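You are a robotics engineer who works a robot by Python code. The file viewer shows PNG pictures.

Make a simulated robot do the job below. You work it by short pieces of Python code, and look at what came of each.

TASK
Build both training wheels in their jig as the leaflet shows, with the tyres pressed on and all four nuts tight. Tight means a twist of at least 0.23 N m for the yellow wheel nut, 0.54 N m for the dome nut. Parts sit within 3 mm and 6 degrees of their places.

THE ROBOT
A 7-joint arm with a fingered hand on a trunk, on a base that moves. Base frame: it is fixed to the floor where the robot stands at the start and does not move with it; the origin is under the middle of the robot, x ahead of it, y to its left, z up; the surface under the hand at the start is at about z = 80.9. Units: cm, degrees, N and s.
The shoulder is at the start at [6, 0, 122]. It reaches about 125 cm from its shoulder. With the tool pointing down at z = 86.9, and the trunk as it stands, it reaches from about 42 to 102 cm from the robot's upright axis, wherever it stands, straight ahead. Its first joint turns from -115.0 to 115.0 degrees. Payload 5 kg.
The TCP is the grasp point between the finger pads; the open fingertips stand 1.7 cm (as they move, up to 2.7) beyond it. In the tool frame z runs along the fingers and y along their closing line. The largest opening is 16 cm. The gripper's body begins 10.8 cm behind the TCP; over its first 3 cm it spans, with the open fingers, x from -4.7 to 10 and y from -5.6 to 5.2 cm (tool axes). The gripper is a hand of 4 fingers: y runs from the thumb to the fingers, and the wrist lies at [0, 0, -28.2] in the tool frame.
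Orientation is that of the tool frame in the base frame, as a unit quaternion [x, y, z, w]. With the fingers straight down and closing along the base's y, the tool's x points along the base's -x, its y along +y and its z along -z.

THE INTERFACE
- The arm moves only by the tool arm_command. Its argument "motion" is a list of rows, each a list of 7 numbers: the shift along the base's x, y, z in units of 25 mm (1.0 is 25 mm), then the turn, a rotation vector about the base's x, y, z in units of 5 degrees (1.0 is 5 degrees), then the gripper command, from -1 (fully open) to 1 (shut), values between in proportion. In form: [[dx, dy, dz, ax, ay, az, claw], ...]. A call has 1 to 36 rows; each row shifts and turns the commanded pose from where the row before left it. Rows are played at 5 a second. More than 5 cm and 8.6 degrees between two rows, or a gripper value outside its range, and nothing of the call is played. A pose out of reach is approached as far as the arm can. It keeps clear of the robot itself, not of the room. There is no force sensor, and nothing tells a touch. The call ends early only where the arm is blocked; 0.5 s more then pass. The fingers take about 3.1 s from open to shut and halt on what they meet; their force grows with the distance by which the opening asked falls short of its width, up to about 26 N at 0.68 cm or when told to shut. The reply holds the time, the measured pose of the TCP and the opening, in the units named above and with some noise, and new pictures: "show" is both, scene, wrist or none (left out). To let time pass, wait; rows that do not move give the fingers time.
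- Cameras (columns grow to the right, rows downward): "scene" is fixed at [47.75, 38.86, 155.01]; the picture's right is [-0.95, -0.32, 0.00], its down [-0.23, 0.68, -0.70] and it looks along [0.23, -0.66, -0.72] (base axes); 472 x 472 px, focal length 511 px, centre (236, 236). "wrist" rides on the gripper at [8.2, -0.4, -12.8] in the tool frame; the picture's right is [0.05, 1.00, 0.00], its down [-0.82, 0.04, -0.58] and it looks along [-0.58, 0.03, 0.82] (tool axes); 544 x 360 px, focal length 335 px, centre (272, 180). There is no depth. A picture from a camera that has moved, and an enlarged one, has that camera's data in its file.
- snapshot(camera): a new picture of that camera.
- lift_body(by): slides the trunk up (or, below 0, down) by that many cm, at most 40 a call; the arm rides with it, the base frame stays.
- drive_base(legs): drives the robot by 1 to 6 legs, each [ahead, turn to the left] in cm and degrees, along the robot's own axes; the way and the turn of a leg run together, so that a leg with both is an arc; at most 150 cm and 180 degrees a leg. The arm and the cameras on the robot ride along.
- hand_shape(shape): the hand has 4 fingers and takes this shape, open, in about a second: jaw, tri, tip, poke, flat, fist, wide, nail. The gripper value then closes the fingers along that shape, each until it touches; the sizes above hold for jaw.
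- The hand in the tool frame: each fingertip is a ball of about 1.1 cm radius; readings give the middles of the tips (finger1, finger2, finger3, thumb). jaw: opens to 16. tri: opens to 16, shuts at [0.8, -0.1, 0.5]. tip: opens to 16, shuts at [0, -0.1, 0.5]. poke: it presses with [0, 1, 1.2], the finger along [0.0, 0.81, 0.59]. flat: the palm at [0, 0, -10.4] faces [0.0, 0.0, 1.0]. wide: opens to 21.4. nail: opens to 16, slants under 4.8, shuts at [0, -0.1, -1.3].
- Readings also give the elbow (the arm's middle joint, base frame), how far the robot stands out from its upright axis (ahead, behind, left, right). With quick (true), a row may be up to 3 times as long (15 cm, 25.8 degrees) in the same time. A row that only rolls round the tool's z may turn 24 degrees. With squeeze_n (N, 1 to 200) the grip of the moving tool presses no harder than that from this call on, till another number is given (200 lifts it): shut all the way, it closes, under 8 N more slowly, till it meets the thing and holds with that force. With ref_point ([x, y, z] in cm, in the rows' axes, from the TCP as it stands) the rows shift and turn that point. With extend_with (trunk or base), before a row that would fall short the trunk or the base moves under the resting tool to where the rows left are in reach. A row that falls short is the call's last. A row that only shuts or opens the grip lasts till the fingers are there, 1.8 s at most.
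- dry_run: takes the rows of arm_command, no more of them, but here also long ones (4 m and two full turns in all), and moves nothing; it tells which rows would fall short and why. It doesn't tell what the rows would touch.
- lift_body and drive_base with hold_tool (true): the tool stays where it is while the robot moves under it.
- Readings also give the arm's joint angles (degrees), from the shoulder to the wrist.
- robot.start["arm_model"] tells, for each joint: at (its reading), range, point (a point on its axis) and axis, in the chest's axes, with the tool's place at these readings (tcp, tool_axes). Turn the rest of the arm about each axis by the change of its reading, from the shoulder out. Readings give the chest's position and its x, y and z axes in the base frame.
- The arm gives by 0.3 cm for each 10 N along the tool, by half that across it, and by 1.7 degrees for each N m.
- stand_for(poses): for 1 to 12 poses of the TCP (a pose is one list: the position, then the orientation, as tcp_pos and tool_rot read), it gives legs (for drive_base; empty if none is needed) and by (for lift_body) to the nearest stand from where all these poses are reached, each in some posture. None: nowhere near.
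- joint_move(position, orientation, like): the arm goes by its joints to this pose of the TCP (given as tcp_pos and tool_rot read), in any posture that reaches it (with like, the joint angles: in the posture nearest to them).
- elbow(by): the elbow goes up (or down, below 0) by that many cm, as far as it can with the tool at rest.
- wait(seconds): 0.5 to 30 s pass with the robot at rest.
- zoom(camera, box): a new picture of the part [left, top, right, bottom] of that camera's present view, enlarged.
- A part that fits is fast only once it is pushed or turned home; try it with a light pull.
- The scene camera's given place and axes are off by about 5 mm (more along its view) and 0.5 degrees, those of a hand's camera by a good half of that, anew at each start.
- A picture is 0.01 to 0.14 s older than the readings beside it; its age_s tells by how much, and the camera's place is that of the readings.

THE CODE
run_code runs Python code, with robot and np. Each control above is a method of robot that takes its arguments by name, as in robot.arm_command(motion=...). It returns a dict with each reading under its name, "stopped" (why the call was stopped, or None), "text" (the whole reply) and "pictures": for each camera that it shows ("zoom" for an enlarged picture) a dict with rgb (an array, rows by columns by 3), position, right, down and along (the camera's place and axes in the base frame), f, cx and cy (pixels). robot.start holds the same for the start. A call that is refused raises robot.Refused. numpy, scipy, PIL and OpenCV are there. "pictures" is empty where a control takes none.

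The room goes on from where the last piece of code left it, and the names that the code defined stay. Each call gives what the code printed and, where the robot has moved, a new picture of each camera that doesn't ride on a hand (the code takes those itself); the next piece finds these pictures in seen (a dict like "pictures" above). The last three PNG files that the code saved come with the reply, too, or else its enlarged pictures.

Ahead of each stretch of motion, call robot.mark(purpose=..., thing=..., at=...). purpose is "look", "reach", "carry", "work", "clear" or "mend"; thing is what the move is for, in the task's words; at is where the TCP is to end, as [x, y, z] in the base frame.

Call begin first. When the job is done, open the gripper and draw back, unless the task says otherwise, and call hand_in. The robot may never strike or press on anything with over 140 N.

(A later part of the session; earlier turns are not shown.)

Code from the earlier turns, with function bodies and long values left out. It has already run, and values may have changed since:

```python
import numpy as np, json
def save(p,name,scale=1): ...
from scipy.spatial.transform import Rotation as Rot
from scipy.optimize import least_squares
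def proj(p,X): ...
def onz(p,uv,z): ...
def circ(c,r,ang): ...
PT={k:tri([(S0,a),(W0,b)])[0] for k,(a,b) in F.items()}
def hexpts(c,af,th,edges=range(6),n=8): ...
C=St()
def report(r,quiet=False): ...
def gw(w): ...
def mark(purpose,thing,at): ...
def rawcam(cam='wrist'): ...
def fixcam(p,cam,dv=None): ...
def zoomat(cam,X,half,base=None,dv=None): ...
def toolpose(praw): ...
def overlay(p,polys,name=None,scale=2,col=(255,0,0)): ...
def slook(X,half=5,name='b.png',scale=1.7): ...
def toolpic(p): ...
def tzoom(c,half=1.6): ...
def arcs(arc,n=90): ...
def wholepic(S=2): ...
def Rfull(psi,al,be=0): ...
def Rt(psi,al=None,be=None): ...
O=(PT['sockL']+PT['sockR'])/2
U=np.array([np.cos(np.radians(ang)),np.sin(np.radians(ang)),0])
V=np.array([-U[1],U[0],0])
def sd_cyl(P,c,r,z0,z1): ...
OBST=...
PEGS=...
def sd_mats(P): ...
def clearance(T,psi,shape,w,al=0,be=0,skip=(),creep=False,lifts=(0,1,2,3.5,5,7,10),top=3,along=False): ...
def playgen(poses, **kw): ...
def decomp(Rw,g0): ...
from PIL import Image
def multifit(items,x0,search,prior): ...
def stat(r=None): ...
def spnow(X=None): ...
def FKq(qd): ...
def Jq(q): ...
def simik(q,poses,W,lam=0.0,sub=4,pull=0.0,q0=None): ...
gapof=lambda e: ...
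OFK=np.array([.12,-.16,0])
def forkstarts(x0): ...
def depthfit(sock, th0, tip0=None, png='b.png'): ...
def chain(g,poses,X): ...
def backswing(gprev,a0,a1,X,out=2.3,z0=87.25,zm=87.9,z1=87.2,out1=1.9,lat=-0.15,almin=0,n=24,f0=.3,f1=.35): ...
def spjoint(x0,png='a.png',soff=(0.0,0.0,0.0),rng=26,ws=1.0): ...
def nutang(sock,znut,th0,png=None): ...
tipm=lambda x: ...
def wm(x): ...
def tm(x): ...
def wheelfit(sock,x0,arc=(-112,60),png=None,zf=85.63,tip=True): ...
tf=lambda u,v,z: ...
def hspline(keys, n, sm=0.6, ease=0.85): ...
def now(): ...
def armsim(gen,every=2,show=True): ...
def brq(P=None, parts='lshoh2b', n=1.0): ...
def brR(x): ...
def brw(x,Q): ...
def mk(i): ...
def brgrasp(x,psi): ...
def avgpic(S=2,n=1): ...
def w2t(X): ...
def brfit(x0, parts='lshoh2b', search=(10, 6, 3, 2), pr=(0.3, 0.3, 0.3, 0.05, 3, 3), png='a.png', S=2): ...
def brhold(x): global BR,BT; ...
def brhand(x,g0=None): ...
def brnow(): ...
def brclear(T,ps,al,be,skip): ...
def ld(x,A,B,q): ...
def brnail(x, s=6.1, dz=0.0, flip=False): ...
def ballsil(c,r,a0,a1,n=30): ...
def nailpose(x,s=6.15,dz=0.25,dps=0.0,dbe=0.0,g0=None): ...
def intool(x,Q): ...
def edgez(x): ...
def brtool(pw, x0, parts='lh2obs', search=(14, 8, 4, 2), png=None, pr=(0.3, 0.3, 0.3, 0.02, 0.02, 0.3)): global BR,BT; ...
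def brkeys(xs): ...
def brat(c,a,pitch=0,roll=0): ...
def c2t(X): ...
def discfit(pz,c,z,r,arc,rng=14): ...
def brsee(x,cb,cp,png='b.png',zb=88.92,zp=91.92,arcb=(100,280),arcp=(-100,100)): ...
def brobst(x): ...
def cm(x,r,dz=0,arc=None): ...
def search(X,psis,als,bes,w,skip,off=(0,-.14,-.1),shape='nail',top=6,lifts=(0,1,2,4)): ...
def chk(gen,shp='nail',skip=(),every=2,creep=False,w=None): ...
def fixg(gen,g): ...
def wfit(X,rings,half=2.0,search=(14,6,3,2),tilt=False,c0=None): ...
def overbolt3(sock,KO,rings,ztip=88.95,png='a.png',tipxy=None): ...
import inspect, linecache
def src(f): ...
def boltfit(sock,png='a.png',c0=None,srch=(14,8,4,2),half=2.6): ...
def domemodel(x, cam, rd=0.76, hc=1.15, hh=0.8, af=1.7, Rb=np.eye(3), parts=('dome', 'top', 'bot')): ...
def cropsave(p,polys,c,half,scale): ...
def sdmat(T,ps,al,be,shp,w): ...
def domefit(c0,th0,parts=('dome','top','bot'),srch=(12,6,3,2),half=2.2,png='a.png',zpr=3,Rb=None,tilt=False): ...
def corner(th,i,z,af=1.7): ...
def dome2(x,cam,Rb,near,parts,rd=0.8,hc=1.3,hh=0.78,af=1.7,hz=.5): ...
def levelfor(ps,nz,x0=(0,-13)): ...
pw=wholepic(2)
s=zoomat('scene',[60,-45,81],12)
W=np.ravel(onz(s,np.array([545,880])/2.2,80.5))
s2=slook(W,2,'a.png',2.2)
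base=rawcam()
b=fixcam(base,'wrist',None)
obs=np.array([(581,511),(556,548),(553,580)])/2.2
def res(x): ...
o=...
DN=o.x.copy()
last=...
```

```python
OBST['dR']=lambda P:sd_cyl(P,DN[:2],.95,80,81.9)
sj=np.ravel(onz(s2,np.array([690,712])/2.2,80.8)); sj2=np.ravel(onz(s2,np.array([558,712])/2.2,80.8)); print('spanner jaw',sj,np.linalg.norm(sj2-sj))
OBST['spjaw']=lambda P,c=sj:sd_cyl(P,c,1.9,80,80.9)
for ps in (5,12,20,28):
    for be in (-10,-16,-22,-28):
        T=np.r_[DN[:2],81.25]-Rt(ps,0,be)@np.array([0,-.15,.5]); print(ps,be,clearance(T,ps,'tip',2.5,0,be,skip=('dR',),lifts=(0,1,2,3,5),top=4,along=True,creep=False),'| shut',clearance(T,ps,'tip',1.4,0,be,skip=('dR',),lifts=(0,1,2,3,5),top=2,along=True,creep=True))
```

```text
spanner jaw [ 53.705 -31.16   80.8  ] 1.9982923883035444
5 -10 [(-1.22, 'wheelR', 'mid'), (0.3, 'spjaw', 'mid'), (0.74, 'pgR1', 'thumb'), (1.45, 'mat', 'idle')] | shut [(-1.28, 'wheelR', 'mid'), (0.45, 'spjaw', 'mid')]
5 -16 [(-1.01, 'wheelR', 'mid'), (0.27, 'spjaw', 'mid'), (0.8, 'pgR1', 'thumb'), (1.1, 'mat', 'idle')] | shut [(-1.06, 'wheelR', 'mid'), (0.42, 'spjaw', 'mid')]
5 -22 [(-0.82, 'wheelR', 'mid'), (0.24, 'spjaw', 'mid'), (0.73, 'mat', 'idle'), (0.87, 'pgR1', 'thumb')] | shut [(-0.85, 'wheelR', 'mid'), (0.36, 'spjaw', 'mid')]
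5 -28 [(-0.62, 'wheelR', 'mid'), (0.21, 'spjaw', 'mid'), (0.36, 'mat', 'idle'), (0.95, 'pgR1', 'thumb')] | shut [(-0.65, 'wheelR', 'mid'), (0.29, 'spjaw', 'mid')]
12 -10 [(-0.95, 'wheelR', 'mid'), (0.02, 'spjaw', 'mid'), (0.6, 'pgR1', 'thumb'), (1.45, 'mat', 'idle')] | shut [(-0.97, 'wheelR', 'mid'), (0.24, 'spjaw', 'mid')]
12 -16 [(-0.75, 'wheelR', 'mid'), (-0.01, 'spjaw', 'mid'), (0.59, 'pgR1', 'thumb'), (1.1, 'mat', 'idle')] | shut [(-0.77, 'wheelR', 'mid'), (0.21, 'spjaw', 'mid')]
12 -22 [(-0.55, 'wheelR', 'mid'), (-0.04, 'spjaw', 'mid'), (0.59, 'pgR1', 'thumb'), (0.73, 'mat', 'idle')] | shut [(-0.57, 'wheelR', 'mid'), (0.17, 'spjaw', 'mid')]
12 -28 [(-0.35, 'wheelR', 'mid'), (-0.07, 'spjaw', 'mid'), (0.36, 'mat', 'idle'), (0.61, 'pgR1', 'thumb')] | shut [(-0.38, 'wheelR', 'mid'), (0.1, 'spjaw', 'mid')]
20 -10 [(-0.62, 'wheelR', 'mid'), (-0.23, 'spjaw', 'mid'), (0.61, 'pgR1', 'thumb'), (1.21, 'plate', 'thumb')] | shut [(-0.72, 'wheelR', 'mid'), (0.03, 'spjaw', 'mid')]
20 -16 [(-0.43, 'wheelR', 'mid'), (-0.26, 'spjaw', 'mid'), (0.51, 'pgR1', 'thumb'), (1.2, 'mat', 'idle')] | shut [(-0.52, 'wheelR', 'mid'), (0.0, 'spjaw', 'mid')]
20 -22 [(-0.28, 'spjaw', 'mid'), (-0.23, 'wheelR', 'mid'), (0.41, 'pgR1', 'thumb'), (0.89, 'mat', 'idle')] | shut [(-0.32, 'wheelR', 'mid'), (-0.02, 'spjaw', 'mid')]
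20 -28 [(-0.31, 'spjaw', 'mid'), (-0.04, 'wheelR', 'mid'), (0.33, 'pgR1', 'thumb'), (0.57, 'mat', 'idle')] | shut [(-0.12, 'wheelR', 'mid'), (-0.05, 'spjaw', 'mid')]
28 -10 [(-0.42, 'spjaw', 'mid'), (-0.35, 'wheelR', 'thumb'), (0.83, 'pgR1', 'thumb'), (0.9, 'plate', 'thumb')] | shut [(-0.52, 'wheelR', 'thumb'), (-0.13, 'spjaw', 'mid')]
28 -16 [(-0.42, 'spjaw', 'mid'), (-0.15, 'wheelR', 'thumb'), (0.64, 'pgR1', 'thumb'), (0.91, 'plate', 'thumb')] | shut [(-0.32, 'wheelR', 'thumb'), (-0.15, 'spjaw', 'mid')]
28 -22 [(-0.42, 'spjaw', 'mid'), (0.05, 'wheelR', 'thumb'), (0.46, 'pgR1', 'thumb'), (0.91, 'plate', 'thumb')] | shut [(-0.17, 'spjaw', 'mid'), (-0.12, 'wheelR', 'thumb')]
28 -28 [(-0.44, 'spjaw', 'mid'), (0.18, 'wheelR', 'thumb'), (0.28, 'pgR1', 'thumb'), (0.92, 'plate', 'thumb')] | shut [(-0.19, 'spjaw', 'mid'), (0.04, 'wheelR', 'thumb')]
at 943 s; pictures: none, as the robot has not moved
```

```python
ps,al,be=20,0,-30; Rm=Rt(ps,al,be); ax=Rm[:,2]; g=gw(2.5)
Tn=np.r_[DN[:2],81.25]-Rm@np.array([0,-.15,.5])
keys=[(C.p.copy(),C.psi,C.al,C.be,g),(C.p+[-3,-1.5,.5],2,-5,-19,g),(Tn-ax*8.5,ps-3,al,be+2,g),(Tn-ax*3.0,ps,al,be,g)]
gen=fixg(hspline(keys,14,sm=1.2),g); chk(gen,'tip',skip=('dR',),every=1)
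```

```text
max step 1.7 cm 3.7 deg | min gap 6.9 min elbow z 145 end j [  85.   60.   44.  120.  -66.    8. -105.] min|j6| 8
[ 62.2 -31.4  91.7] -5 -8 -14 [ 70.  50.  46. 113. -48.  27. -81.] 15.3 [(1.31, 'wheelR', 'thumb'), (2.49, 'bkR', 'thumb')]
[ 61.5 -31.7  91.8] -3 -7 -15 [ 72.  50.  46. 114. -49.  25. -82.] 15.1 [(1.64, 'wheelR', 'mid'), (2.77, 'bkR', 'thumb')]
[ 60.5 -32.2  91.9] -1 -6 -17 [ 73.  49.  46. 116. -51.  23. -84.] 14.7 [(1.87, 'wheelR', 'mid'), (3.17, 'bkR', 'thumb')]
[ 59.4 -32.8  91.9] 2 -5 -19 [ 76.  49.  46. 118. -53.  20. -87.] 14.1 [(2.37, 'wheelR', 'mid'), (3.5, 'bkR', 'mid')]
[ 58.1 -33.4  91.5] 5 -4 -21 [ 78.  49.  46. 120. -55.  18. -90.] 13.3 [(3.13, 'wheelR', 'mid'), (3.86, 'bkR', 'mid')]
[ 56.7 -34.   90.8] 8 -3 -23 [ 80.  50.  46. 121. -57.  16. -93.] 12.2 [(3.46, 'wheelR', 'thumb'), (4.48, 'bkR', 'mid')]
[ 55.3 -34.7  90.2] 11 -2 -25 [ 83.  51.  47. 122. -59.  14. -97.] 10.9 [(3.07, 'wheelR', 'mid'), (5.45, 'bkR', 'mid')]
[ 54.  -35.3  89.5] 15 -1 -27 [  87.   53.   47.  123.  -61.   12. -101.] 9.5 [(3.22, 'wheelR', 'mid'), (6.05, 'pgR3', 'thumb')]
[ 53.4 -35.6  88.6] 17 0 -28 [  88.   55.   48.  123.  -63.   11. -103.] 8.3 [(3.14, 'wheelR', 'mid'), (5.02, 'pgR3', 'thumb')]
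[ 53.8 -35.5  87.4] 18 0 -29 [  88.   56.   47.  122.  -64.   10. -104.] 7.7 [(2.3, 'wheelR', 'mid'), (4.1, 'pgR3', 'thumb')]
[ 54.4 -35.3  86.2] 19 0 -29 [  86.   57.   46.  122.  -65.    9. -104.] 7.4 [(1.53, 'wheelR', 'mid'), (3.51, 'pgR3', 'thumb')]
[ 54.9 -35.1  85.3] 19 0 -30 [  85.   58.   45.  121.  -66.    9. -104.] 7.2 [(1.02, 'wheelR', 'mid'), (2.78, 'spjaw', 'mid')]
[ 55.3 -35.   84.6] 20 0 -30 [  85.   59.   44.  120.  -66.    8. -104.] 7.0 [(0.66, 'wheelR', 'mid'), (2.12, 'spjaw', 'mid')]
[ 55.4 -34.9  84.3] 20 0 -30 [  85.   60.   44.  120.  -66.    8. -105.] 6.9 [(0.48, 'wheelR', 'mid'), (1.78, 'spjaw', 'mid')]
at 943 s; pictures: none, as the robot has not moved
```

```python
mark('mend','dome nut',Tn)
r=robot.elbow(by=4); report(r); stat(); res=armsim(gen); print([gapof(e) for q,e in res])
```

```text
t=944.0 cmd=[ 62.499 -31.215  91.649] psi=-6.0 err=[ 0.041 -0.175  0.131] dpsi=0.10 tilt=[  6.33 -13.96] w=0.0 j=[60.7, 44.9, 32.9, 112.7, -25.2, 21.5, -98.7] 
  elbow [26.75, -31.71, 154.71] wall gap 21.1 chest [0.02, 0.05, 122.11] out [67.6, 31.0, 35.0, 42.2]
  max step 1.7 cm 3.7 deg | min gap 8.6 min elbow z 146 end j [  81.   57.   40.  120.  -43.    5. -126.] min|j6| 5
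[20.8, 20.3, 19.6, 18.6, 17.3, 15.7, 13.9, 12.1, 10.6, 9.8, 9.3, 9.0, 8.7, 8.6]
at 944 s; pictures: scene
```

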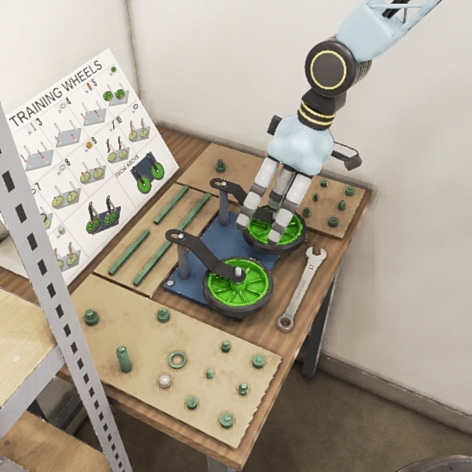

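```python
def selfmotion(q,T,Rw,steps=40,d=2.0,sign=1):
    q=np.array(q,float); out=[]; nprev=None
    for k in range(steps):
        J=Jq(q); n=np.linalg.svd(J)[2][-1]
        if nprev is None:
            n=n*np.sign(FKq(q+n)[2][2]-FKq(q)[2][2])*sign
        elif n@nprev<0: n=-n
        nprev=n; q=q+n*d; q=simik(q,[(T,Rw)]*2,[1]*7,sub=1)[-1][0]; out.append((q.copy(),FKq(q)[2]))
    return out
for idx in (5,13):
    q=res[idx][0]; T,ps_,al_,be_,_=gen[idx]; print('idx',idx,q.round(0),res[idx][1].round(1))
    for sg in (1,-1):
        for qq,e in selfmotion(q,T+OFK,Rt(ps_,al_,be_),steps=60,d=4,sign=sg)[4::5]: print(sg,qq.round(0),e.round(1),gapof(e))
```

```text
idx 5 [  74.   46.   38.  121.  -34.   11. -114.] [ 19.1 -36.1 154.3]
1 [  72.   44.   35.  121.  -19.   10. -127.] [ 20.4 -34.8 155.1] 17.2
1 [  69.   43.   32.  121.   -5.    9. -140.] [ 21.5 -33.7 155.8] 18.4
1 [  66.   42.   28.  121.    9.    9. -154.] [ 22.6 -32.6 156.3] 19.7
1 [  64.   41.   25.  121.   23.   10. -167.] [ 23.8 -31.4 156.8] 21.0
1 [  60.   40.   21.  121.   37.   11. -180.] [ 25.2 -29.9 157.4] 22.7
1 [  55.   39.   14.  121.   51.   14. -192.] [ 27.1 -28.  157.9] 24.9
1 [  48.   39.    6.  121.   63.   18. -202.] [ 29.7 -25.2 158.3] 28.0
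1 [  38.   39.   -6.  121.   73.   24. -209.] [ 33.1 -21.5 158.3] 32.1
1 [  27.   40.  -19.  121.   80.   31. -212.] [ 36.9 -17.3 157.6] 36.8
1 [  17.   43.  -32.  121.   85.   40. -214.] [ 40.9 -12.7 155.7] 42.0
1 [   7.   49.  -44.  121.   90.   49. -215.] [ 45.1  -7.7 152.5] 47.5
1 [  -1.   57.  -56.  121.   95.   60. -214.] [ 49.2  -2.5 147.4] 53.2
-1 [  78.   48.   43.  121.  -48.   13. -101.] [ 17.5 -37.7 153. ] 13.9
-1 [ 82.  51.  49. 121. -61.  17. -90.] [ 15.1 -40.  150.9] 11.3
-1 [ 87.  57.  57. 121. -73.  24. -81.] [ 11.7 -43.1 147. ] 7.7
-1 [ 93.  66.  66. 121. -82.  35. -76.] [  7.8 -46.5 140.8] 3.8
-1 [ 97.  76.  74. 121. -89.  47. -75.] [  4.4 -49.  132.6] 0.8
-1 [ 99.  88.  82. 121. -95.  59. -76.] [  2.2 -50.  123.2] -0.4
-1 [ 100.  100.   90.  121. -101.   72.  -78.] [  1.7 -49.2 113.4] 0.3
-1 [  99.  112.   98.  121. -106.   85.  -81.] [  2.8 -46.7 104. ] 2.9
-1 [  97.  123.  107.  121. -112.   96.  -85.] [  5.4 -42.8  95.8] 7.1
-1 [  92.  133.  117.  121. -119.  107.  -90.] [  8.9 -38.   89.4] 12.4
-1 [  84.  141.  128.  121. -126.  115.  -95.] [ 12.9 -33.1  85. ] 17.7
-1 [  75.  146.  141.  121. -133.  121. -101.] [ 16.6 -28.7  82.3] 22.7
idx 13 [  81.   57.   40.  120.  -43.    5. -126.] [ 15.6 -42.8 146.3]
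1 [  80.   56.   38.  120.  -28.    4. -140.] [ 16.2 -42.3 146.8] 9.1
1 [  79.   56.   37.  120.  -14.    3. -154.] [ 16.8 -42.  147.2] 9.5
1 [  79.   55.   36.  120.    0.    3. -168.] [ 17.2 -41.7 147.5] 9.9
1 [  78.   55.   35.  120.   14.    3. -182.] [ 17.7 -41.4 147.8] 10.3
1 [  77.   54.   34.  120.   29.    4. -195.] [ 18.2 -41.  148.2] 10.7
1 [  76.   54.   33.  120.   43.    5. -209.] [ 18.9 -40.5 148.6] 11.3
1 [  74.   53.   31.  120.   58.    6. -223.] [ 20.  -39.7 149.3] 12.3
1 [  70.   51.   26.  120.   71.   10. -235.] [ 22.2 -38.1 150.3] 14.2
1 [  61.   49.   16.  120.   82.   17. -242.] [ 26.4 -34.8 151.8] 18.0
1 [  51.   47.    3.  120.   88.   25. -244.] [ 31.5 -30.5 152.7] 23.0
1 [  39.   48.  -10.  120.   93.   34. -244.] [ 36.5 -25.8 152.4] 28.3
1 [  28.   50.  -23.  120.   96.   44. -243.] [ 41.4 -20.8 150.9] 33.9
-1 [  83.   58.   42.  120.  -57.    6. -113.] [ 14.5 -43.5 145.5] 7.7
-1 [  86.   61.   46.  120.  -71.   10. -100.] [ 12.5 -44.7 143.7] 6.2
-1 [ 91.  67.  53. 120. -83.  18. -93.] [  8.4 -47.  139.4] 3.4
-1 [ 98.  76.  62. 120. -90.  29. -91.] [  3.6 -49.  132.3] 0.7
-1 [102.  87.  71. 120. -96.  42. -92.] [ -0.4 -49.7 123.5] -0.5
-1 [ 105.   98.   79.  120. -101.   55.  -94.] [ -2.8 -48.7 114. ] 0.1
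-1 [ 107.  110.   86.  120. -105.   67.  -98.] [ -3.4 -46.  104.4] 2.7
-1 [ 107.  122.   94.  120. -111.   80. -102.] [ -2.  -41.9  95.6] 7.0
-1 [ 105.  134.  103.  120. -116.   91. -107.] [  0.9 -36.7  88.3] 12.5
-1 [ 100.  143.  114.  120. -123.  101. -112.] [  4.8 -31.4  82.9] 18.3
-1 [  92.  151.  126.  120. -129.  108. -118.] [  8.8 -26.6  79.6] 23.6
-1 [  81.  156.  140.  120. -134.  113. -123.] [ 12.4 -22.8  77.8] 27.9
at 944 s; pictures: none, as the robot has not moved
```

```python
qnow=np.array(C.last['joint angles'])
def postfor(T,ps,al,be,q0): return simik(np.array(q0,float),[(T+OFK,Rt(ps,al,be))]*3,[1]*7,sub=4)[-1]
for d in (10,13):
  for q0 in ([51,40,3,122,-92,-25,-64],[58,42,14,122,-92,-18,-64]):
    Tp=Tn-ax*d; qq,e=postfor(Tp,ps,al,be,q0); print(d,Tp.round(1),qq.round(0),gapof(e))
    for t in np.linspace(0,1,9)[1:]:
        q=qnow+(qq-qnow)*t; p,Rw,e=FKq(q); v=decomp(Rot.from_matrix(Rw),[10,0,-20]); print('   ',(p-OFK).round(1),np.round(v),gapof(e),clearance(p-OFK,v[0],'tip',2.5,v[1],v[2],lifts=(0,),top=2))
```

```text
10 [ 52.1 -36.1  90.3] [  51.   40.    0.  124. -101.  -29.  -56.] 25.4
    [ 61.8 -34.9  90.7] [ -4.  -2. -17.] 21.6 [(0.08, 'wheelR', 'mid'), (1.65, 'bkR', 'mid')]
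    [ 61.3 -37.8  90.2] [ -1.   3. -20.] 22.1 [(1.7, 'wheelR', 'mid'), (2.34, 'bkR', 'mid')]
    [ 60.7 -39.6  90.1] [  2.   6. -23.] 22.6 [(2.07, 'wheelR', 'idle'), (3.41, 'bkR', 'mid')]
    [ 60.  -40.5  90.1] [  5.   8. -25.] 23.2 [(1.75, 'wheelR', 'idle'), (2.95, 'bkR', 'idle')]
    [ 58.9 -40.5  90.2] [  9.   8. -27.] 23.8 [(2.59, 'wheelR', 'idle'), (3.64, 'bkR', 'idle')]
    [ 57.4 -39.6  90.2] [ 13.   7. -29.] 24.3 [(3.01, 'wheelR', 'mid'), (5.45, 'bkR', 'mid')]
    [ 55.1 -38.1  90.3] [ 17.   4. -30.] 24.9 [(3.62, 'wheelR', 'mid'), (6.11, 'pgR1', 'thumb')]
    [ 52.1 -36.1  90.3] [ 20.   0. -30.] 25.4 [(5.36, 'wheelR', 'mid'), (6.33, 'wall', 'wrist')]
10 [ 52.1 -36.1  90.3] [  59.   40.    8.  124. -106.  -24.  -53.] 22.7
    [ 61.8 -34.9  90.9] [ -4.  -2. -17.] 21.2 [(0.32, 'wheelR', 'mid'), (1.92, 'bkR', 'mid')]
    [ 61.2 -37.7  90.6] [ -2.   2. -20.] 21.4 [(1.97, 'wheelR', 'mid'), (2.63, 'bkR', 'mid')]
    [ 60.7 -39.5  90.6] [  2.   6. -23.] 21.6 [(2.71, 'wheelR', 'idle'), (3.77, 'bkR', 'mid')]
    [ 59.9 -40.4  90.6] [  5.   7. -25.] 21.8 [(2.42, 'wheelR', 'idle'), (3.59, 'bkR', 'idle')]
    [ 58.8 -40.4  90.7] [  9.   8. -27.] 22.1 [(3.1, 'wheelR', 'idle'), (4.19, 'bkR', 'idle')]
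    [ 57.3 -39.6  90.6] [ 13.   6. -29.] 22.3 [(3.37, 'wheelR', 'mid'), (5.58, 'bkR', 'mid')]
    [ 55.1 -38.1  90.5] [ 17.   4. -30.] 22.5 [(3.82, 'wheelR', 'mid'), (6.33, 'pgR1', 'thumb')]
    [ 52.1 -36.1  90.3] [ 20.   0. -30.] 22.7 [(5.36, 'wheelR', 'mid'), (6.33, 'wall', 'wrist')]
13 [ 50.7 -36.6  92.9] [  52.   36.   -1.  125. -106.  -31.  -52.] 26.7
    [ 61.8 -35.3  91. ] [ -4.  -1. -17.] 21.7 [(0.5, 'wheelR', 'mid'), (1.93, 'bkR', 'mid')]
    [ 61.2 -38.4  90.9] [ -2.   4. -20.] 22.4 [(2.54, 'wheelR', 'mid'), (3.24, 'bkR', 'mid')]
    [ 60.6 -40.4  91.1] [  2.   7. -23.] 23.1 [(2.85, 'wheelR', 'idle'), (4.0, 'bkR', 'idle')]
    [ 59.7 -41.4  91.6] [  5.   9. -26.] 23.8 [(2.78, 'wheelR', 'idle'), (3.88, 'bkR', 'idle')]
    [ 58.5 -41.3  92. ] [  9.   9. -28.] 24.5 [(3.92, 'wheelR', 'idle'), (4.98, 'bkR', 'idle')]
    [ 56.7 -40.4  92.3] [ 13.   8. -29.] 25.3 [(5.32, 'wheelR', 'mid'), (7.23, 'bkR', 'mid')]
    [ 54.1 -38.8  92.6] [ 17.   5. -30.] 26.0 [(6.23, 'wheelR', 'mid'), (6.98, 'wall', 'wrist')]
    [ 50.7 -36.6  92.9] [ 20.   0. -30.] 26.7 [(5.62, 'wall', 'wrist'), (8.21, 'wheelR', 'mid')]
13 [ 50.7 -36.6  92.9] [  59.   37.    7.  125. -110.  -26.  -49.] 24.3
    [ 61.7 -35.3  91.2] [ -4.  -1. -17.] 21.4 [(0.74, 'wheelR', 'mid'), (2.21, 'bkR', 'mid')]
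    [ 61.1 -38.3  91.3] [ -2.   3. -20.] 21.8 [(2.84, 'wheelR', 'mid'), (3.55, 'bkR', 'mid')]
    [ 60.5 -40.3  91.7] [  2.   7. -23.] 22.2 [(3.45, 'wheelR', 'idle'), (4.5, 'bkR', 'idle')]
    [ 59.7 -41.3  92.1] [  5.   8. -26.] 22.6 [(3.4, 'wheelR', 'idle'), (4.58, 'bkR', 'idle')]
    [ 58.5 -41.2  92.5] [  9.   9. -28.] 23.0 [(4.46, 'wheelR', 'idle'), (5.57, 'bkR', 'idle')]
    [ 56.6 -40.3  92.7] [ 13.   7. -30.] 23.4 [(5.69, 'wheelR', 'mid'), (7.41, 'bkR', 'mid')]
    [ 54.1 -38.7  92.9] [ 17.   4. -30.] 23.8 [(6.44, 'wheelR', 'mid'), (6.92, 'wall', 'wrist')]
    [ 50.7 -36.6  92.9] [ 20.   0. -30.] 24.3 [(5.62, 'wall', 'wrist'), (8.21, 'wheelR', 'mid')]
at 944 s; pictures: none, as the robot has not moved
```

```python
T1=np.array([59.0,-32.5,95.0]); g1=fixg(hspline([now(),(T1,0,-6,-17,g)],5),g); armsim(g1); r=playgen(g1); stat()
qnow=np.array(r['joint angles']); Tp=Tn-ax*10; qq,e=postfor(Tp,ps,al,be,[54,40,3,124,-101,-28,-56]); print(qq.round(0),gapof(e)); mc=9
for t in np.linspace(0,1,11)[1:]:
    q=qnow+(qq-qnow)*t; p,Rw,e=FKq(q); v=decomp(Rot.from_matrix(Rw),[10,0,-20]); c=clearance(p-OFK,v[0],'tip',2.5,v[1],v[2],lifts=(0,),top=2); mc=min(mc,c[0][0]); print('   ',(p-OFK).round(1),np.round(v),gapof(e),c)
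if mc>2.5:
    r=robot.joint_move(position=[float(v) for v in Tp],orientation=[float(v) for v in Rfull(ps,al,be).as_quat()],like=[float(v) for v in qq])
    C.p,C.psi,C.al,C.be=Tp.copy(),ps,al,be; report(r); stat(); print(r['fingertips'])
    gen=fixg(hspline([now(),(Tn-ax*3.0,ps,al,be,g)],6),g); chk(gen,'tip',skip=('dR',),every=2)
```

```text
max step 1.4 cm 2.0 deg | min gap 19.7 min elbow z 155 end j [  69.   41.   39.  118.  -26.   20. -106.] min|j6| 20
t=945.5 cmd=[ 59.  -32.5  95. ] psi=0.0 err=[-0.03  0.    0.09] dpsi=0.23 tilt=[  5.8  -16.73] w=2.28 j=[69.6, 41.5, 38.6, 117.8, -26.8, 20.0, -106.2] 
  elbow [21.37, -32.59, 157.25] wall gap 19.5 chest [0.02, 0.06, 122.1] out [62.6, 31.0, 35.0, 43.1]
[  53.   40.    2.  124. -103.  -28.  -55.] 24.7
    [ 58.7 -35.2  93.8] [  1.  -1. -19.] 20.0 [(4.22, 'wheelR', 'mid'), (5.24, 'bkR', 'mid')]
    [ 58.5 -37.3  93. ] [  2.   2. -20.] 20.5 [(4.49, 'wheelR', 'mid'), (4.92, 'bkR', 'mid')]
    [ 58.5 -38.9  92.4] [  4.   5. -22.] 21.0 [(4.79, 'wheelR', 'mid'), (5.32, 'bkR', 'mid')]
    [ 58.3 -40.   92. ] [  5.   7. -24.] 21.5 [(4.46, 'wheelR', 'idle'), (5.33, 'bkR', 'idle')]
    [ 58.1 -40.5  91.7] [  8.   8. -26.] 22.0 [(4.15, 'wheelR', 'idle'), (5.06, 'bkR', 'idle')]
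    [ 57.6 -40.4  91.4] [ 10.   9. -28.] 22.5 [(4.18, 'wheelR', 'mid'), (5.43, 'bkR', 'idle')]
    [ 56.9 -39.9  91.2] [ 13.   8. -29.] 23.0 [(4.02, 'wheelR', 'mid'), (6.2, 'bkR', 'mid')]
    [ 55.8 -38.9  90.9] [ 15.   6. -30.] 23.6 [(3.97, 'wheelR', 'mid'), (6.37, 'bkR', 'mid')]
    [ 54.2 -37.6  90.6] [ 18.   4. -30.] 24.1 [(4.29, 'wheelR', 'mid'), (6.67, 'pgR1', 'thumb')]
    [ 52.1 -36.1  90.3] [ 20.   0. -30.] 24.7 [(5.36, 'wheelR', 'mid'), (6.33, 'wall', 'wrist')]
t=948.9 cmd=[ 52.148 -36.091  90.343] psi=20.0 err=[ 0.022 -0.069  0.007] dpsi=0.06 tilt=[  9.76 -27.26] w=2.31 j=[52.5, 39.8, 1.3, 123.8, -101.0, -28.3, -56.5] 
  elbow [27.55, -27.99, 157.36] wall gap 24.9 chest [-0.01, -0.06, 122.05] out [55.1, 31.0, 35.0, 47.7]
[[3.01, 12.49, -1.47], [0.04, 2.3, 0.73], [-3.02, 12.53, -1.54], [0.04, -2.47, 0.38]]
  max step 1.6 cm 0.0 deg | min gap 22.5 min elbow z 153 end j [ 52.  47.   5. 120. -92. -24. -64.] min|j6| 24
[ 53.  -35.8  88.7] 20 0 -30 [ 52.  42.   2. 123. -99. -27. -58.] 24.4 [(3.65, 'wheelR', 'mid'), (5.11, 'pgR3', 'thumb')]
[ 54.5 -35.2  85.9] 20 0 -30 [ 52.  45.   4. 121. -95. -25. -62.] 23.1 [(1.41, 'wheelR', 'mid'), (3.37, 'pgR1', 'thumb')]
[ 55.4 -34.9  84.3] 20 0 -30 [ 52.  47.   5. 120. -92. -24. -64.] 22.5 [(0.48, 'wheelR', 'mid'), (1.78, 'spjaw', 'mid')]
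at 949 s; pictures: scene
```

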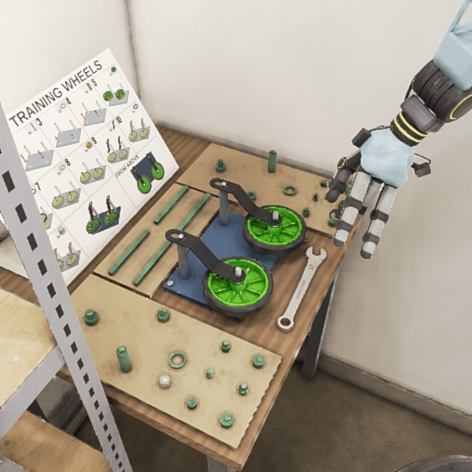

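```python
fd=domefit(c2t(np.r_[DN[:2],80.1])[0],109.5,parts=('dome','top','bot','seam'),srch=(20,10,5,2),half=3.5,zpr=10)
```

```text
dome base (tool) [ 1.01 -0.22 10.64] pred [ 0.58 -0.15 11.5 ] base [ 56.51 -34.77  80.72] th 108.9 tilt [0. 0.] rms 0.18
at 949 s; pictures: a.png
```

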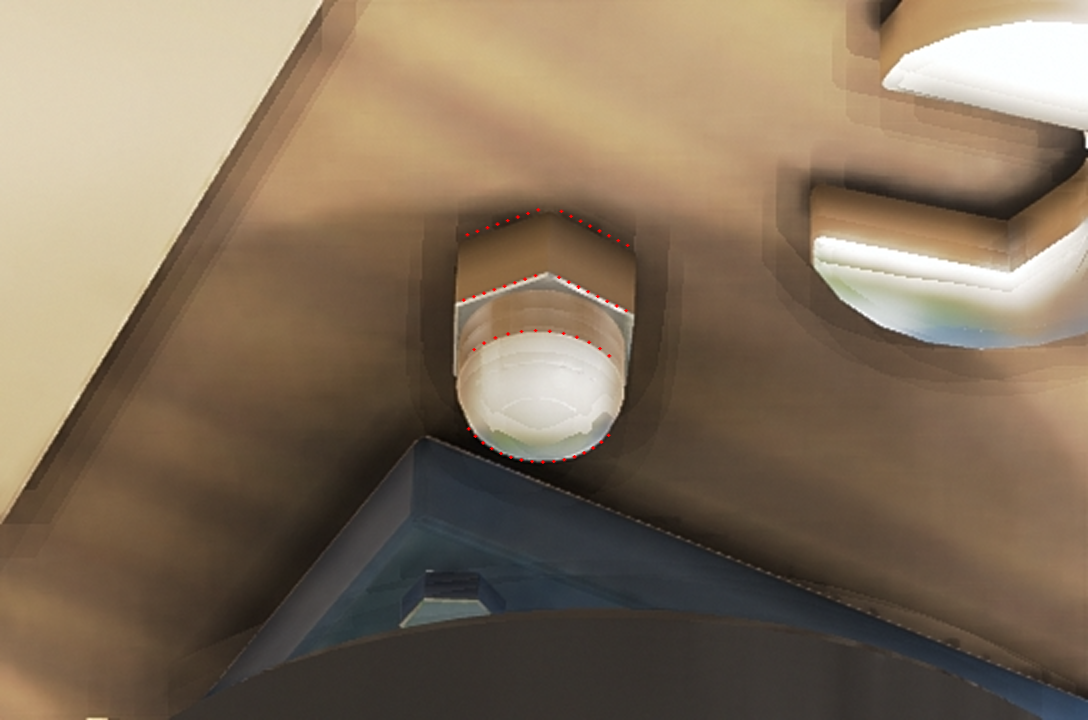

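```python
pz=fd['p']; R=fd['R']; tp=fd['tp']; near=[1,2]
def onzt(c,z):
    o_=tp+R@pz['position']; d_=R@(c-pz['position']); return o_+d_*(z-o_[2])/d_[2]
W0=onzt(fd['c'],80.1); print(W0)
def m(x):
    xx=np.r_[R.T@(np.r_[x[:2],80.1]-tp),x[2]]; A,B=dome2(xx,pz['position'],R.T,near,('dome','top','bot','seam'),rd=x[3],hc=x[4],hh=x[5],af=x[6],hz=x[7])
    a_,b_=hexpts([0,0,x[5]],x[6],x[2],[0,3],n=5); k=np.r_[0,1,8,9]
    an=np.radians(np.r_[np.linspace(-100,-80,4),np.linspace(80,100,4)]+200)
    return np.vstack([A,circ([0,0,x[4]],x[3],an)@R+xx[:3]]),np.vstack([B,circ([0,0,x[4]],x[3],an+.01)@R+xx[:3]])
x0=np.r_[W0[:2],109,.8,1.33,.8,1.7,.5]; x,rms=multifit([(pz,m)],x0,(4,2,1.5),lambda x:(x-x0)*[.1,.1,.01,1,1,1,100,1]); print(x.round(3),rms); overlay(pz,[m(x)[0]],'a.png',2)
```

```text
[ 57.142 -34.532  80.1  ]
[ 57.173 -34.518 108.954   0.812   1.317   0.74    1.7     0.552] 0.03963245370094169
at 949 s; pictures: a.png
```

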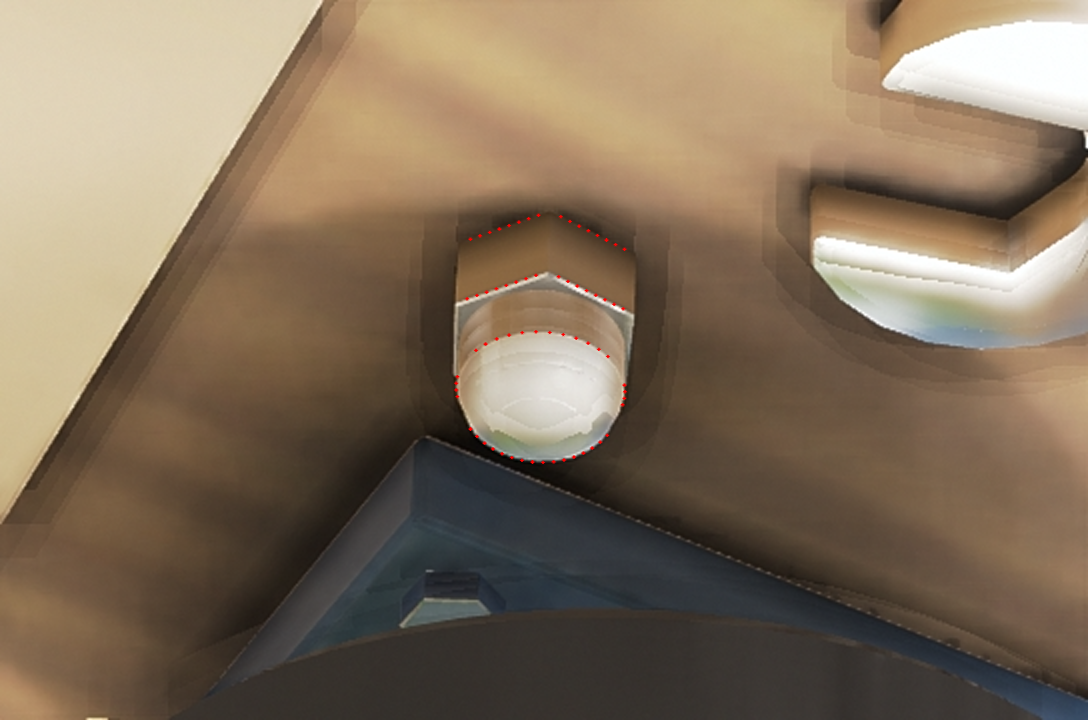

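```python
dome2.__defaults__=(0.812,1.317,0.74,1.7,.552); DN=np.array([57.17,-34.52,109.])
Tn=np.r_[DN[:2],81.25]-Rm@np.array([0,-.1,.5])
gen=fixg(hspline([now(),(Tn-ax*3.0,ps,al,be,g)],6),g); r=playgen(gen); print(r['fingertips'])
fd=domefit(c2t(np.r_[DN[:2],80.1])[0],109,parts=('dome','top','bot','seam'),srch=(12,6,3,2),half=3.2,zpr=1)
pz=fd['p']; R=fd['R']; tp=fd['tp']; print('on table',onzt(fd['c'],80.1))
```

```text
t=950.5 cmd=[ 55.491 -35.025  84.281] psi=20.0 err=[ 0.129 -0.065  0.099] dpsi=0.04 tilt=[  9.84 -27.12] w=2.31 j=[51.5, 47.4, 4.2, 120.2, -91.4, -24.9, -64.7] 
[[3.01, 12.49, -1.47], [0.04, 2.3, 0.73], [-3.02, 12.53, -1.54], [0.04, -2.47, 0.38]]
  dome base (tool) [ 0.7  -0.09  4.5 ] pred [ 0.57 -0.1   4.5 ] base [ 57.25 -34.41  80.05] th 109.4 tilt [0. 0.] rms 0.21
on table [ 57.197 -34.437  80.1  ]
at 951 s; pictures: scene, a.png
```

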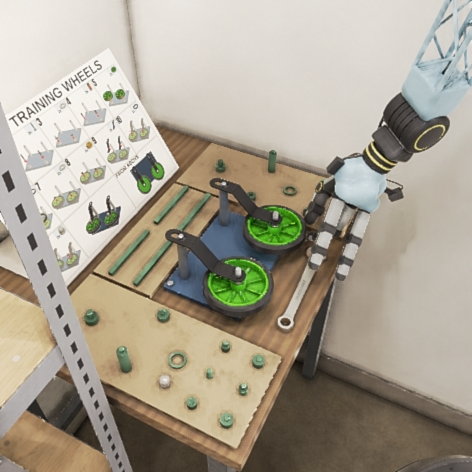

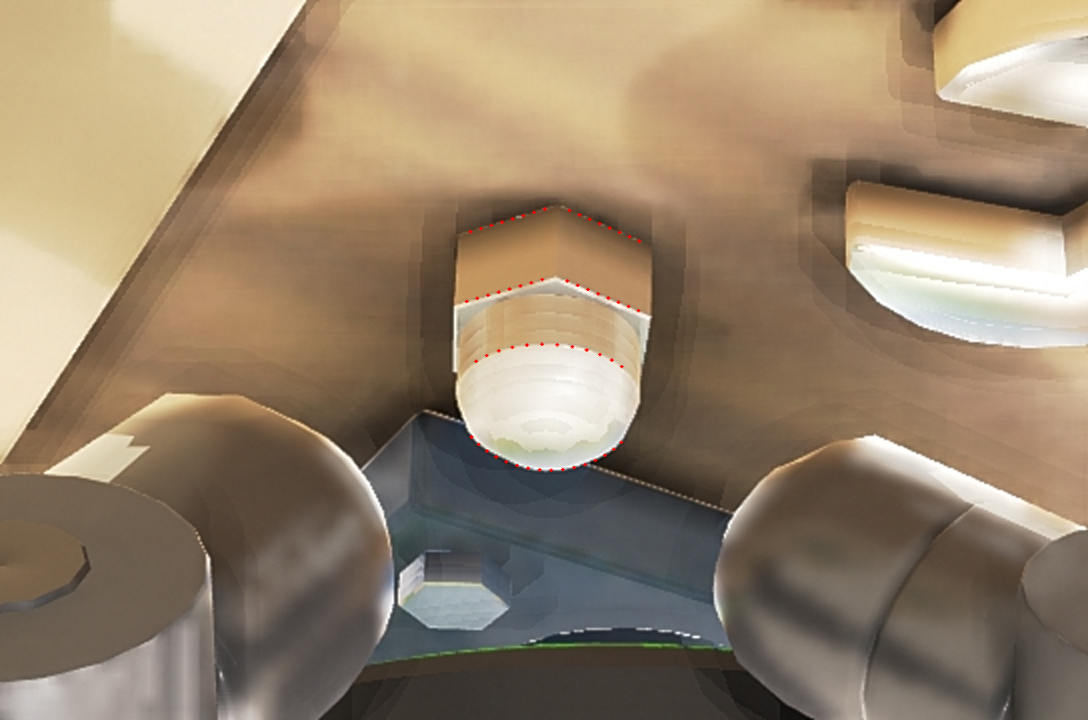

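```python
Wd=C.p+Rt(C.psi)@(R.T@(onzt(fd['c'],80.08)-tp)); Tn=Wd+[0,0,1.15]-Rm@np.array([0,-.05,.5]); print(Wd,Tn)
g=gw(2.15); gen=fixg(hspline([now(),(Tn-ax*1.0,ps,al,be,g),(Tn-[0,0,.1],ps,al,be,g)],6),g); r=playgen(gen); print(r['fingertips'])
def ballh(fd,r): 
    tips=np.array(r['fingertips']); nom=np.array([[0,tips[1][1],.6],[0,tips[3][1],.4]])
    print('  ball heights over nut base: read',[round(float((fd['Rb'].T@(tips[i]-fd['c']))[2]),2) for i in (1,3)],'nominal',[round(float((fd['Rb'].T@(t-fd['c']))[2]),2) for t in nom],'axis at 1.15',(fd['c']+fd['Rb']@[0,0,1.15]).round(2))
fd=domefit(Rm.T@(Wd-Tn),109,parts=('dome','top','bot','seam'),srch=(12,6,3,2),zpr=1); ballh(fd,r)
```

```text
[ 57.029 -34.56   80.062] [ 56.777 -34.598  81.645]
t=952.2 cmd=[ 56.777 -34.598  81.545] psi=20.0 err=[ 0.003 -0.092  0.365] dpsi=0.04 tilt=[  9.43 -27.3 ] w=2.18 j=[51.3, 50.5, 5.3, 118.6, -86.8, -23.7, -69.1] 
[[3.01, 12.49, -1.47], [-0.01, 2.26, 0.68], [-3.02, 12.53, -1.54], [0.01, -2.28, 0.39]]
  dome base (tool) [0.56 0.12 1.79] pred [ 0.58 -0.05  1.5 ] base [ 57.16 -34.4   80.18] th 109.2 tilt [0. 0.] rms 0.29
  ball heights over nut base: read [1.23, 1.51] nominal [1.3, 1.51] axis at 1.15 [-0.02  0.11  0.8 ]
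at 952 s; pictures: scene, a.png
```

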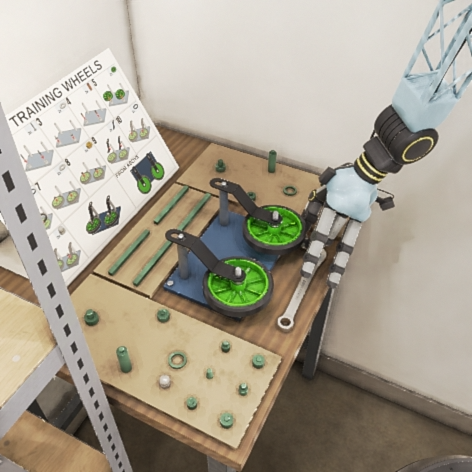

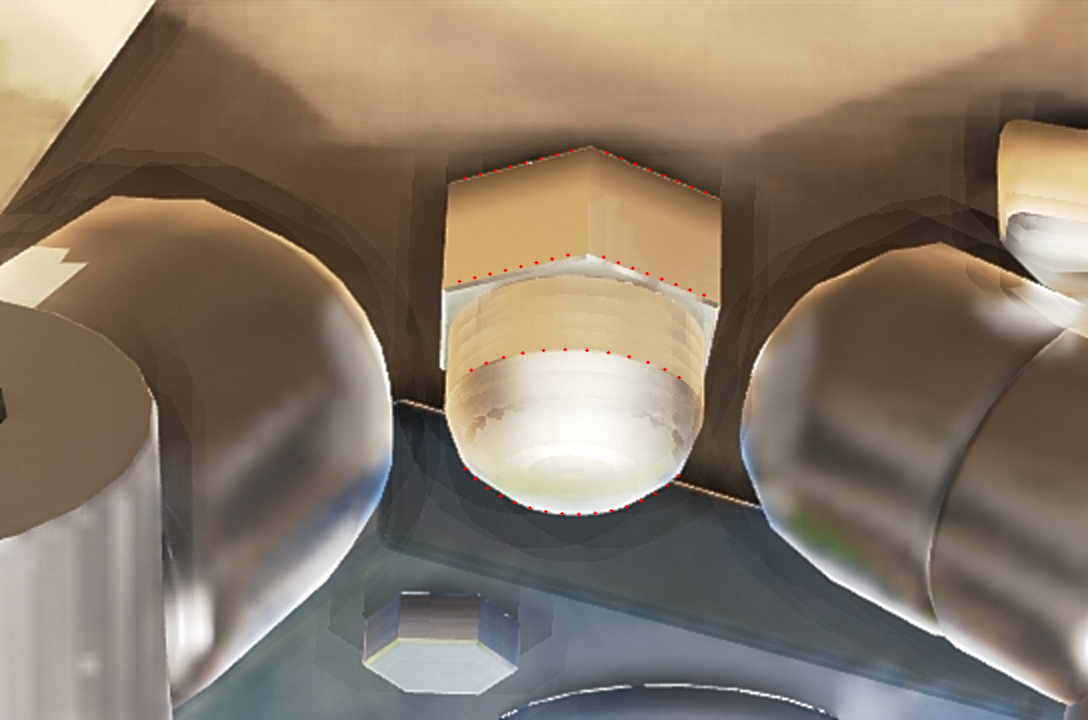

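```python
a=(C.psi,C.al,C.be); T=C.p+[0,0,-.12]+Rt(C.psi,0,0)@np.array([0,.1,0])
r=playgen([(T,*a,C.g),(T,*a,1.0),(T,*a,1.0)],squeeze_n=4); print(r['fingertips'])
BOX=None
def fixzoom():
    p=robot.zoom(camera='wrist',box=[212,105,352,215])['pictures']['zoom']; return p['rgb']
base=rawcam(); print(proj(toolpic(base),np.array([[0,0,.8]])))
fd=domefit(fd['c'],109,parts=('dome','top','bot','seam'),srch=(12,6,3,2),zpr=1,tilt=True,png='b.png'); ballh(fd,r); c_ref=fd['c'].copy(); IM=[tzoom([.2,0,1.0],1.9)['rgb']]
r=playgen([(T+[0,0,.35]-ax*.1,*a,1.0),(T+[0,0,.6]-ax*.3,*a,1.0)]); print(r['fingertips'])
fd=domefit(fd['c'],109,parts=('dome','top','bot','seam'),srch=(12,6,3,2),zpr=1,tilt=True); ballh(fd,r); IM.append(tzoom([.2,0,1.0],1.9)['rgb'])
Image.fromarray(np.hstack(IM)).save('c.png')
```

```text
t=953.3 cmd=[ 56.743 -34.504  81.425] psi=20.0 err=[ 0.077 -0.356  0.535] dpsi=-0.08 tilt=[  9.09 -27.48] w=1.15 j=[51.3, 50.4, 5.4, 118.8, -85.5, -23.5, -70.5] 
[[3.01, 12.49, -1.47], [-0.04, 1.53, 0.62], [-3.05, 12.39, -1.38], [-0.05, -2.11, 0.46]]
[[269.719 154.233]]
  dome base (tool) [ 0.58 -0.16  1.88] pred [0.56 0.12 1.79] base [ 57.31 -34.78  80.2 ] th 108.2 tilt [0.4 0.4] rms 0.2
  ball heights over nut base: read [1.39, 1.56] nominal [1.38, 1.58] axis at 1.15 [-0.01 -0.17  0.89]
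t=954.3 cmd=[ 56.602 -34.555  82.285] psi=20.0 err=[ 0.098 -0.175 -0.065] dpsi=0.15 tilt=[  9.87 -27.11] w=1.03 j=[51.2, 50.0, 5.1, 118.8, -88.4, -23.9, -67.4] 
[[3.02, 10.87, -0.34], [-0.04, 1.53, 0.62], [-3.03, 10.69, -0.22], [0.08, -1.87, 0.39]]
  dome base (tool) [ 0.61 -0.04  1.87] pred [ 0.58 -0.16  1.88] base [ 57.28 -34.56  80.48] th 106.1 tilt [-5.7  0.9] rms 0.23
  ball heights over nut base: read [1.26, 1.69] nominal [1.26, 1.72] axis at 1.15 [ 0.01 -0.14  0.89]
at 954 s; pictures: scene, b.png, a.png, c.png
```

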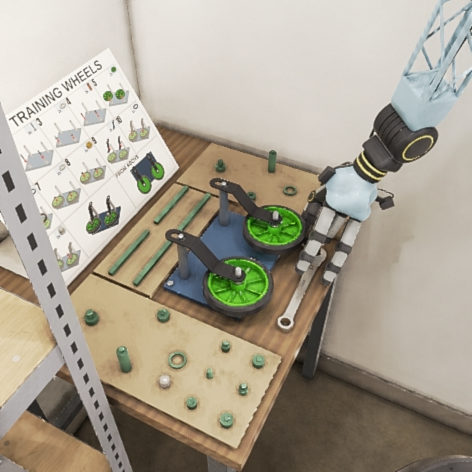

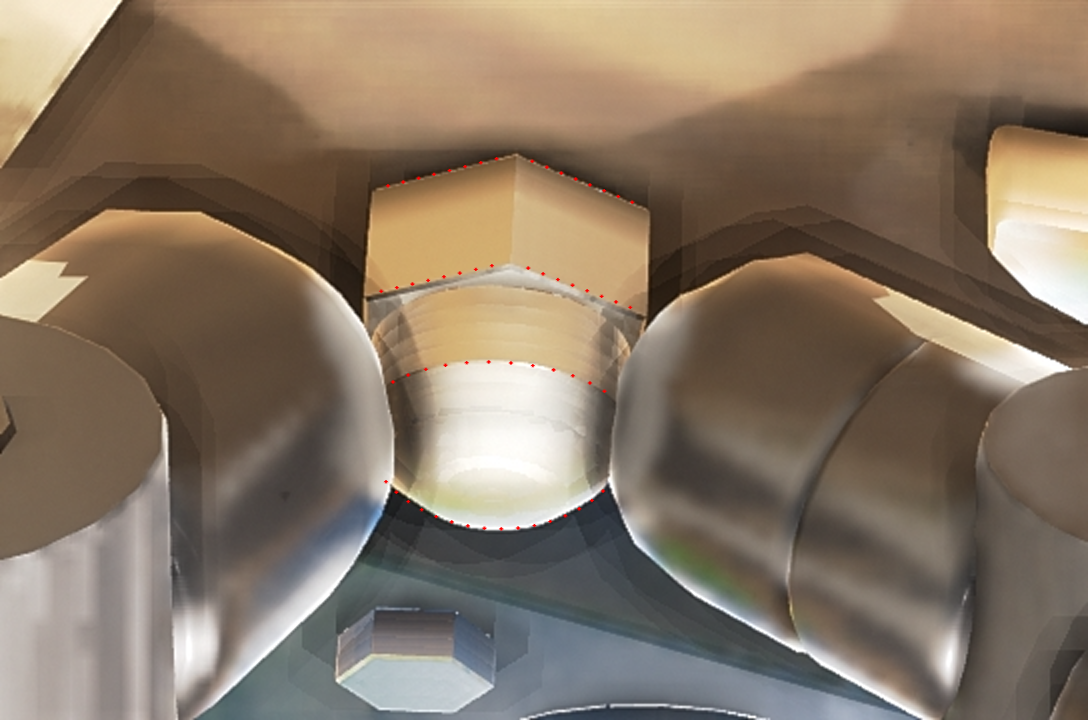

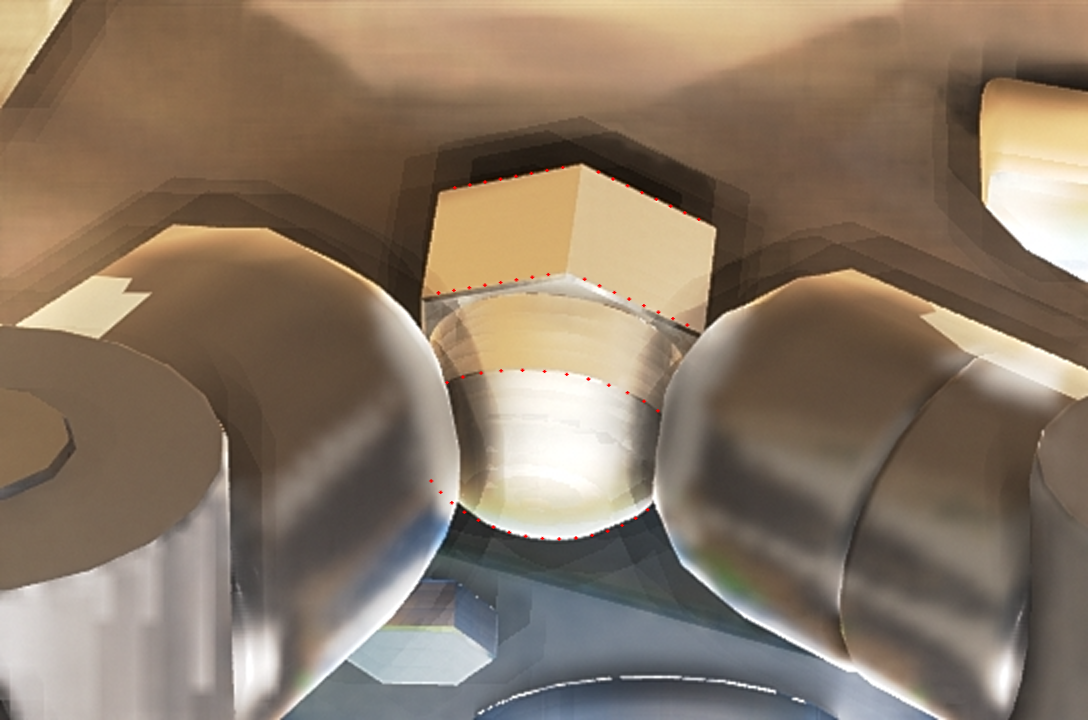

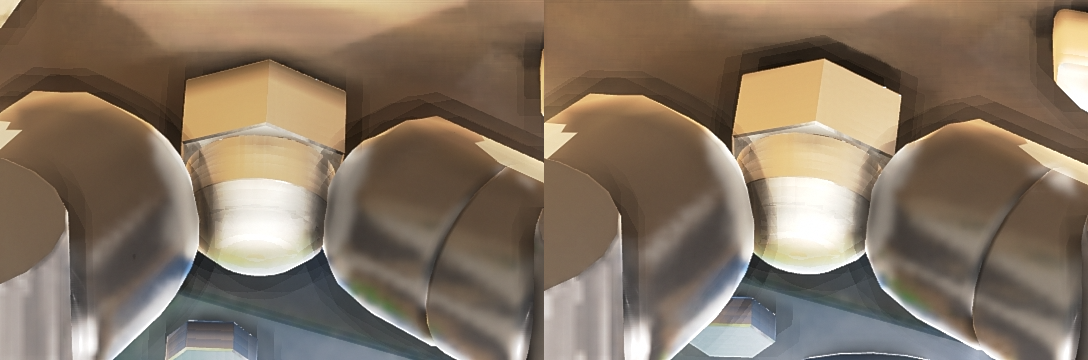

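```python
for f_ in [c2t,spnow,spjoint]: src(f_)
pw=wholepic(2); base=rawcam(); tp,R=toolpose(base)
pts=np.array([[636,628],[634,712],[690,742],[748,722],[750,642],[560,715],[818,718]])/2.2
Wp=np.array([np.ravel(onz(s2,q,80.8)) for q in pts]); print(Wp.round(2))
hc_=np.r_[(Wp[5]+Wp[6])[:2]/2,80.8]; print(hc_,np.linalg.norm(Wp[5]-Wp[6])/2)
tgt=hc_+1.45*np.array([np.cos(np.radians(12)),np.sin(np.radians(12)),0])
P=np.vstack([circ(hc_,1.97,arcs(None,60)),Wp[:5],circ(tgt,.5,arcs(None,20)),circ(tgt,.85,arcs(None,20))])
overlay(pw,[(P-tp)@R],'a.png',1.4)
```

```text
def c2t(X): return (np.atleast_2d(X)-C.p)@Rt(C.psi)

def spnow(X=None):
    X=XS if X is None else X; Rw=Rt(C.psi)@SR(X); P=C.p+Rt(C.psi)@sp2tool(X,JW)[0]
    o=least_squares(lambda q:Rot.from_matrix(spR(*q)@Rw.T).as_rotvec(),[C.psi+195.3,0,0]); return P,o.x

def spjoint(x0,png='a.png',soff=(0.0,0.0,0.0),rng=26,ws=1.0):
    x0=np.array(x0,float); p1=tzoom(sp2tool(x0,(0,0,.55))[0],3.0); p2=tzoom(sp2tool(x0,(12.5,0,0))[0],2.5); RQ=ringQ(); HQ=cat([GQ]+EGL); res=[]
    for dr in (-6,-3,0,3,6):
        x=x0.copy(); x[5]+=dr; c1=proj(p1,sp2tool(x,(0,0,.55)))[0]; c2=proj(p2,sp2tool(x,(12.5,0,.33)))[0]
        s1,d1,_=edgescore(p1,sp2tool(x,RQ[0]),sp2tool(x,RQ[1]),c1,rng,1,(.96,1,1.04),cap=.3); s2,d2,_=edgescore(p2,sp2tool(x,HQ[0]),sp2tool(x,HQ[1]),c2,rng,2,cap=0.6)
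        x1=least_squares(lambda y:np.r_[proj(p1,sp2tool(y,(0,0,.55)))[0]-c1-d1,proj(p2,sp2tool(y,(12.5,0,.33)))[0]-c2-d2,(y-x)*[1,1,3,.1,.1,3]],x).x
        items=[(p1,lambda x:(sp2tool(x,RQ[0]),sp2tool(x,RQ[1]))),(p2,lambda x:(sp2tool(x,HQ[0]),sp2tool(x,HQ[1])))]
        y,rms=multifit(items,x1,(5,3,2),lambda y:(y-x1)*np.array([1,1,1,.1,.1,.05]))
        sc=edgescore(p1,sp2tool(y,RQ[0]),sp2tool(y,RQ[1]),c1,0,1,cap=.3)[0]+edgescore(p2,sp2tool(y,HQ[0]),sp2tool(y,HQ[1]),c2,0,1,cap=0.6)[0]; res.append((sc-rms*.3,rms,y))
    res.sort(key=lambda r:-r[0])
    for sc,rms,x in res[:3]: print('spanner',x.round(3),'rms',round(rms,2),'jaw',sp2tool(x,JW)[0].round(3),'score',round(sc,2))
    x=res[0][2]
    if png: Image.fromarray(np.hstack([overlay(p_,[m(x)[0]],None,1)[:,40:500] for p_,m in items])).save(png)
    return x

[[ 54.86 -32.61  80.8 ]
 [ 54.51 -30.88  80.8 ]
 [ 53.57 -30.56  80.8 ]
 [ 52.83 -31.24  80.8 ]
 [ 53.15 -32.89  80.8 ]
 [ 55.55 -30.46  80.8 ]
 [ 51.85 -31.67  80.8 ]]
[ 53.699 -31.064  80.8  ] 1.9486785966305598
at 954 s; pictures: a.png
```

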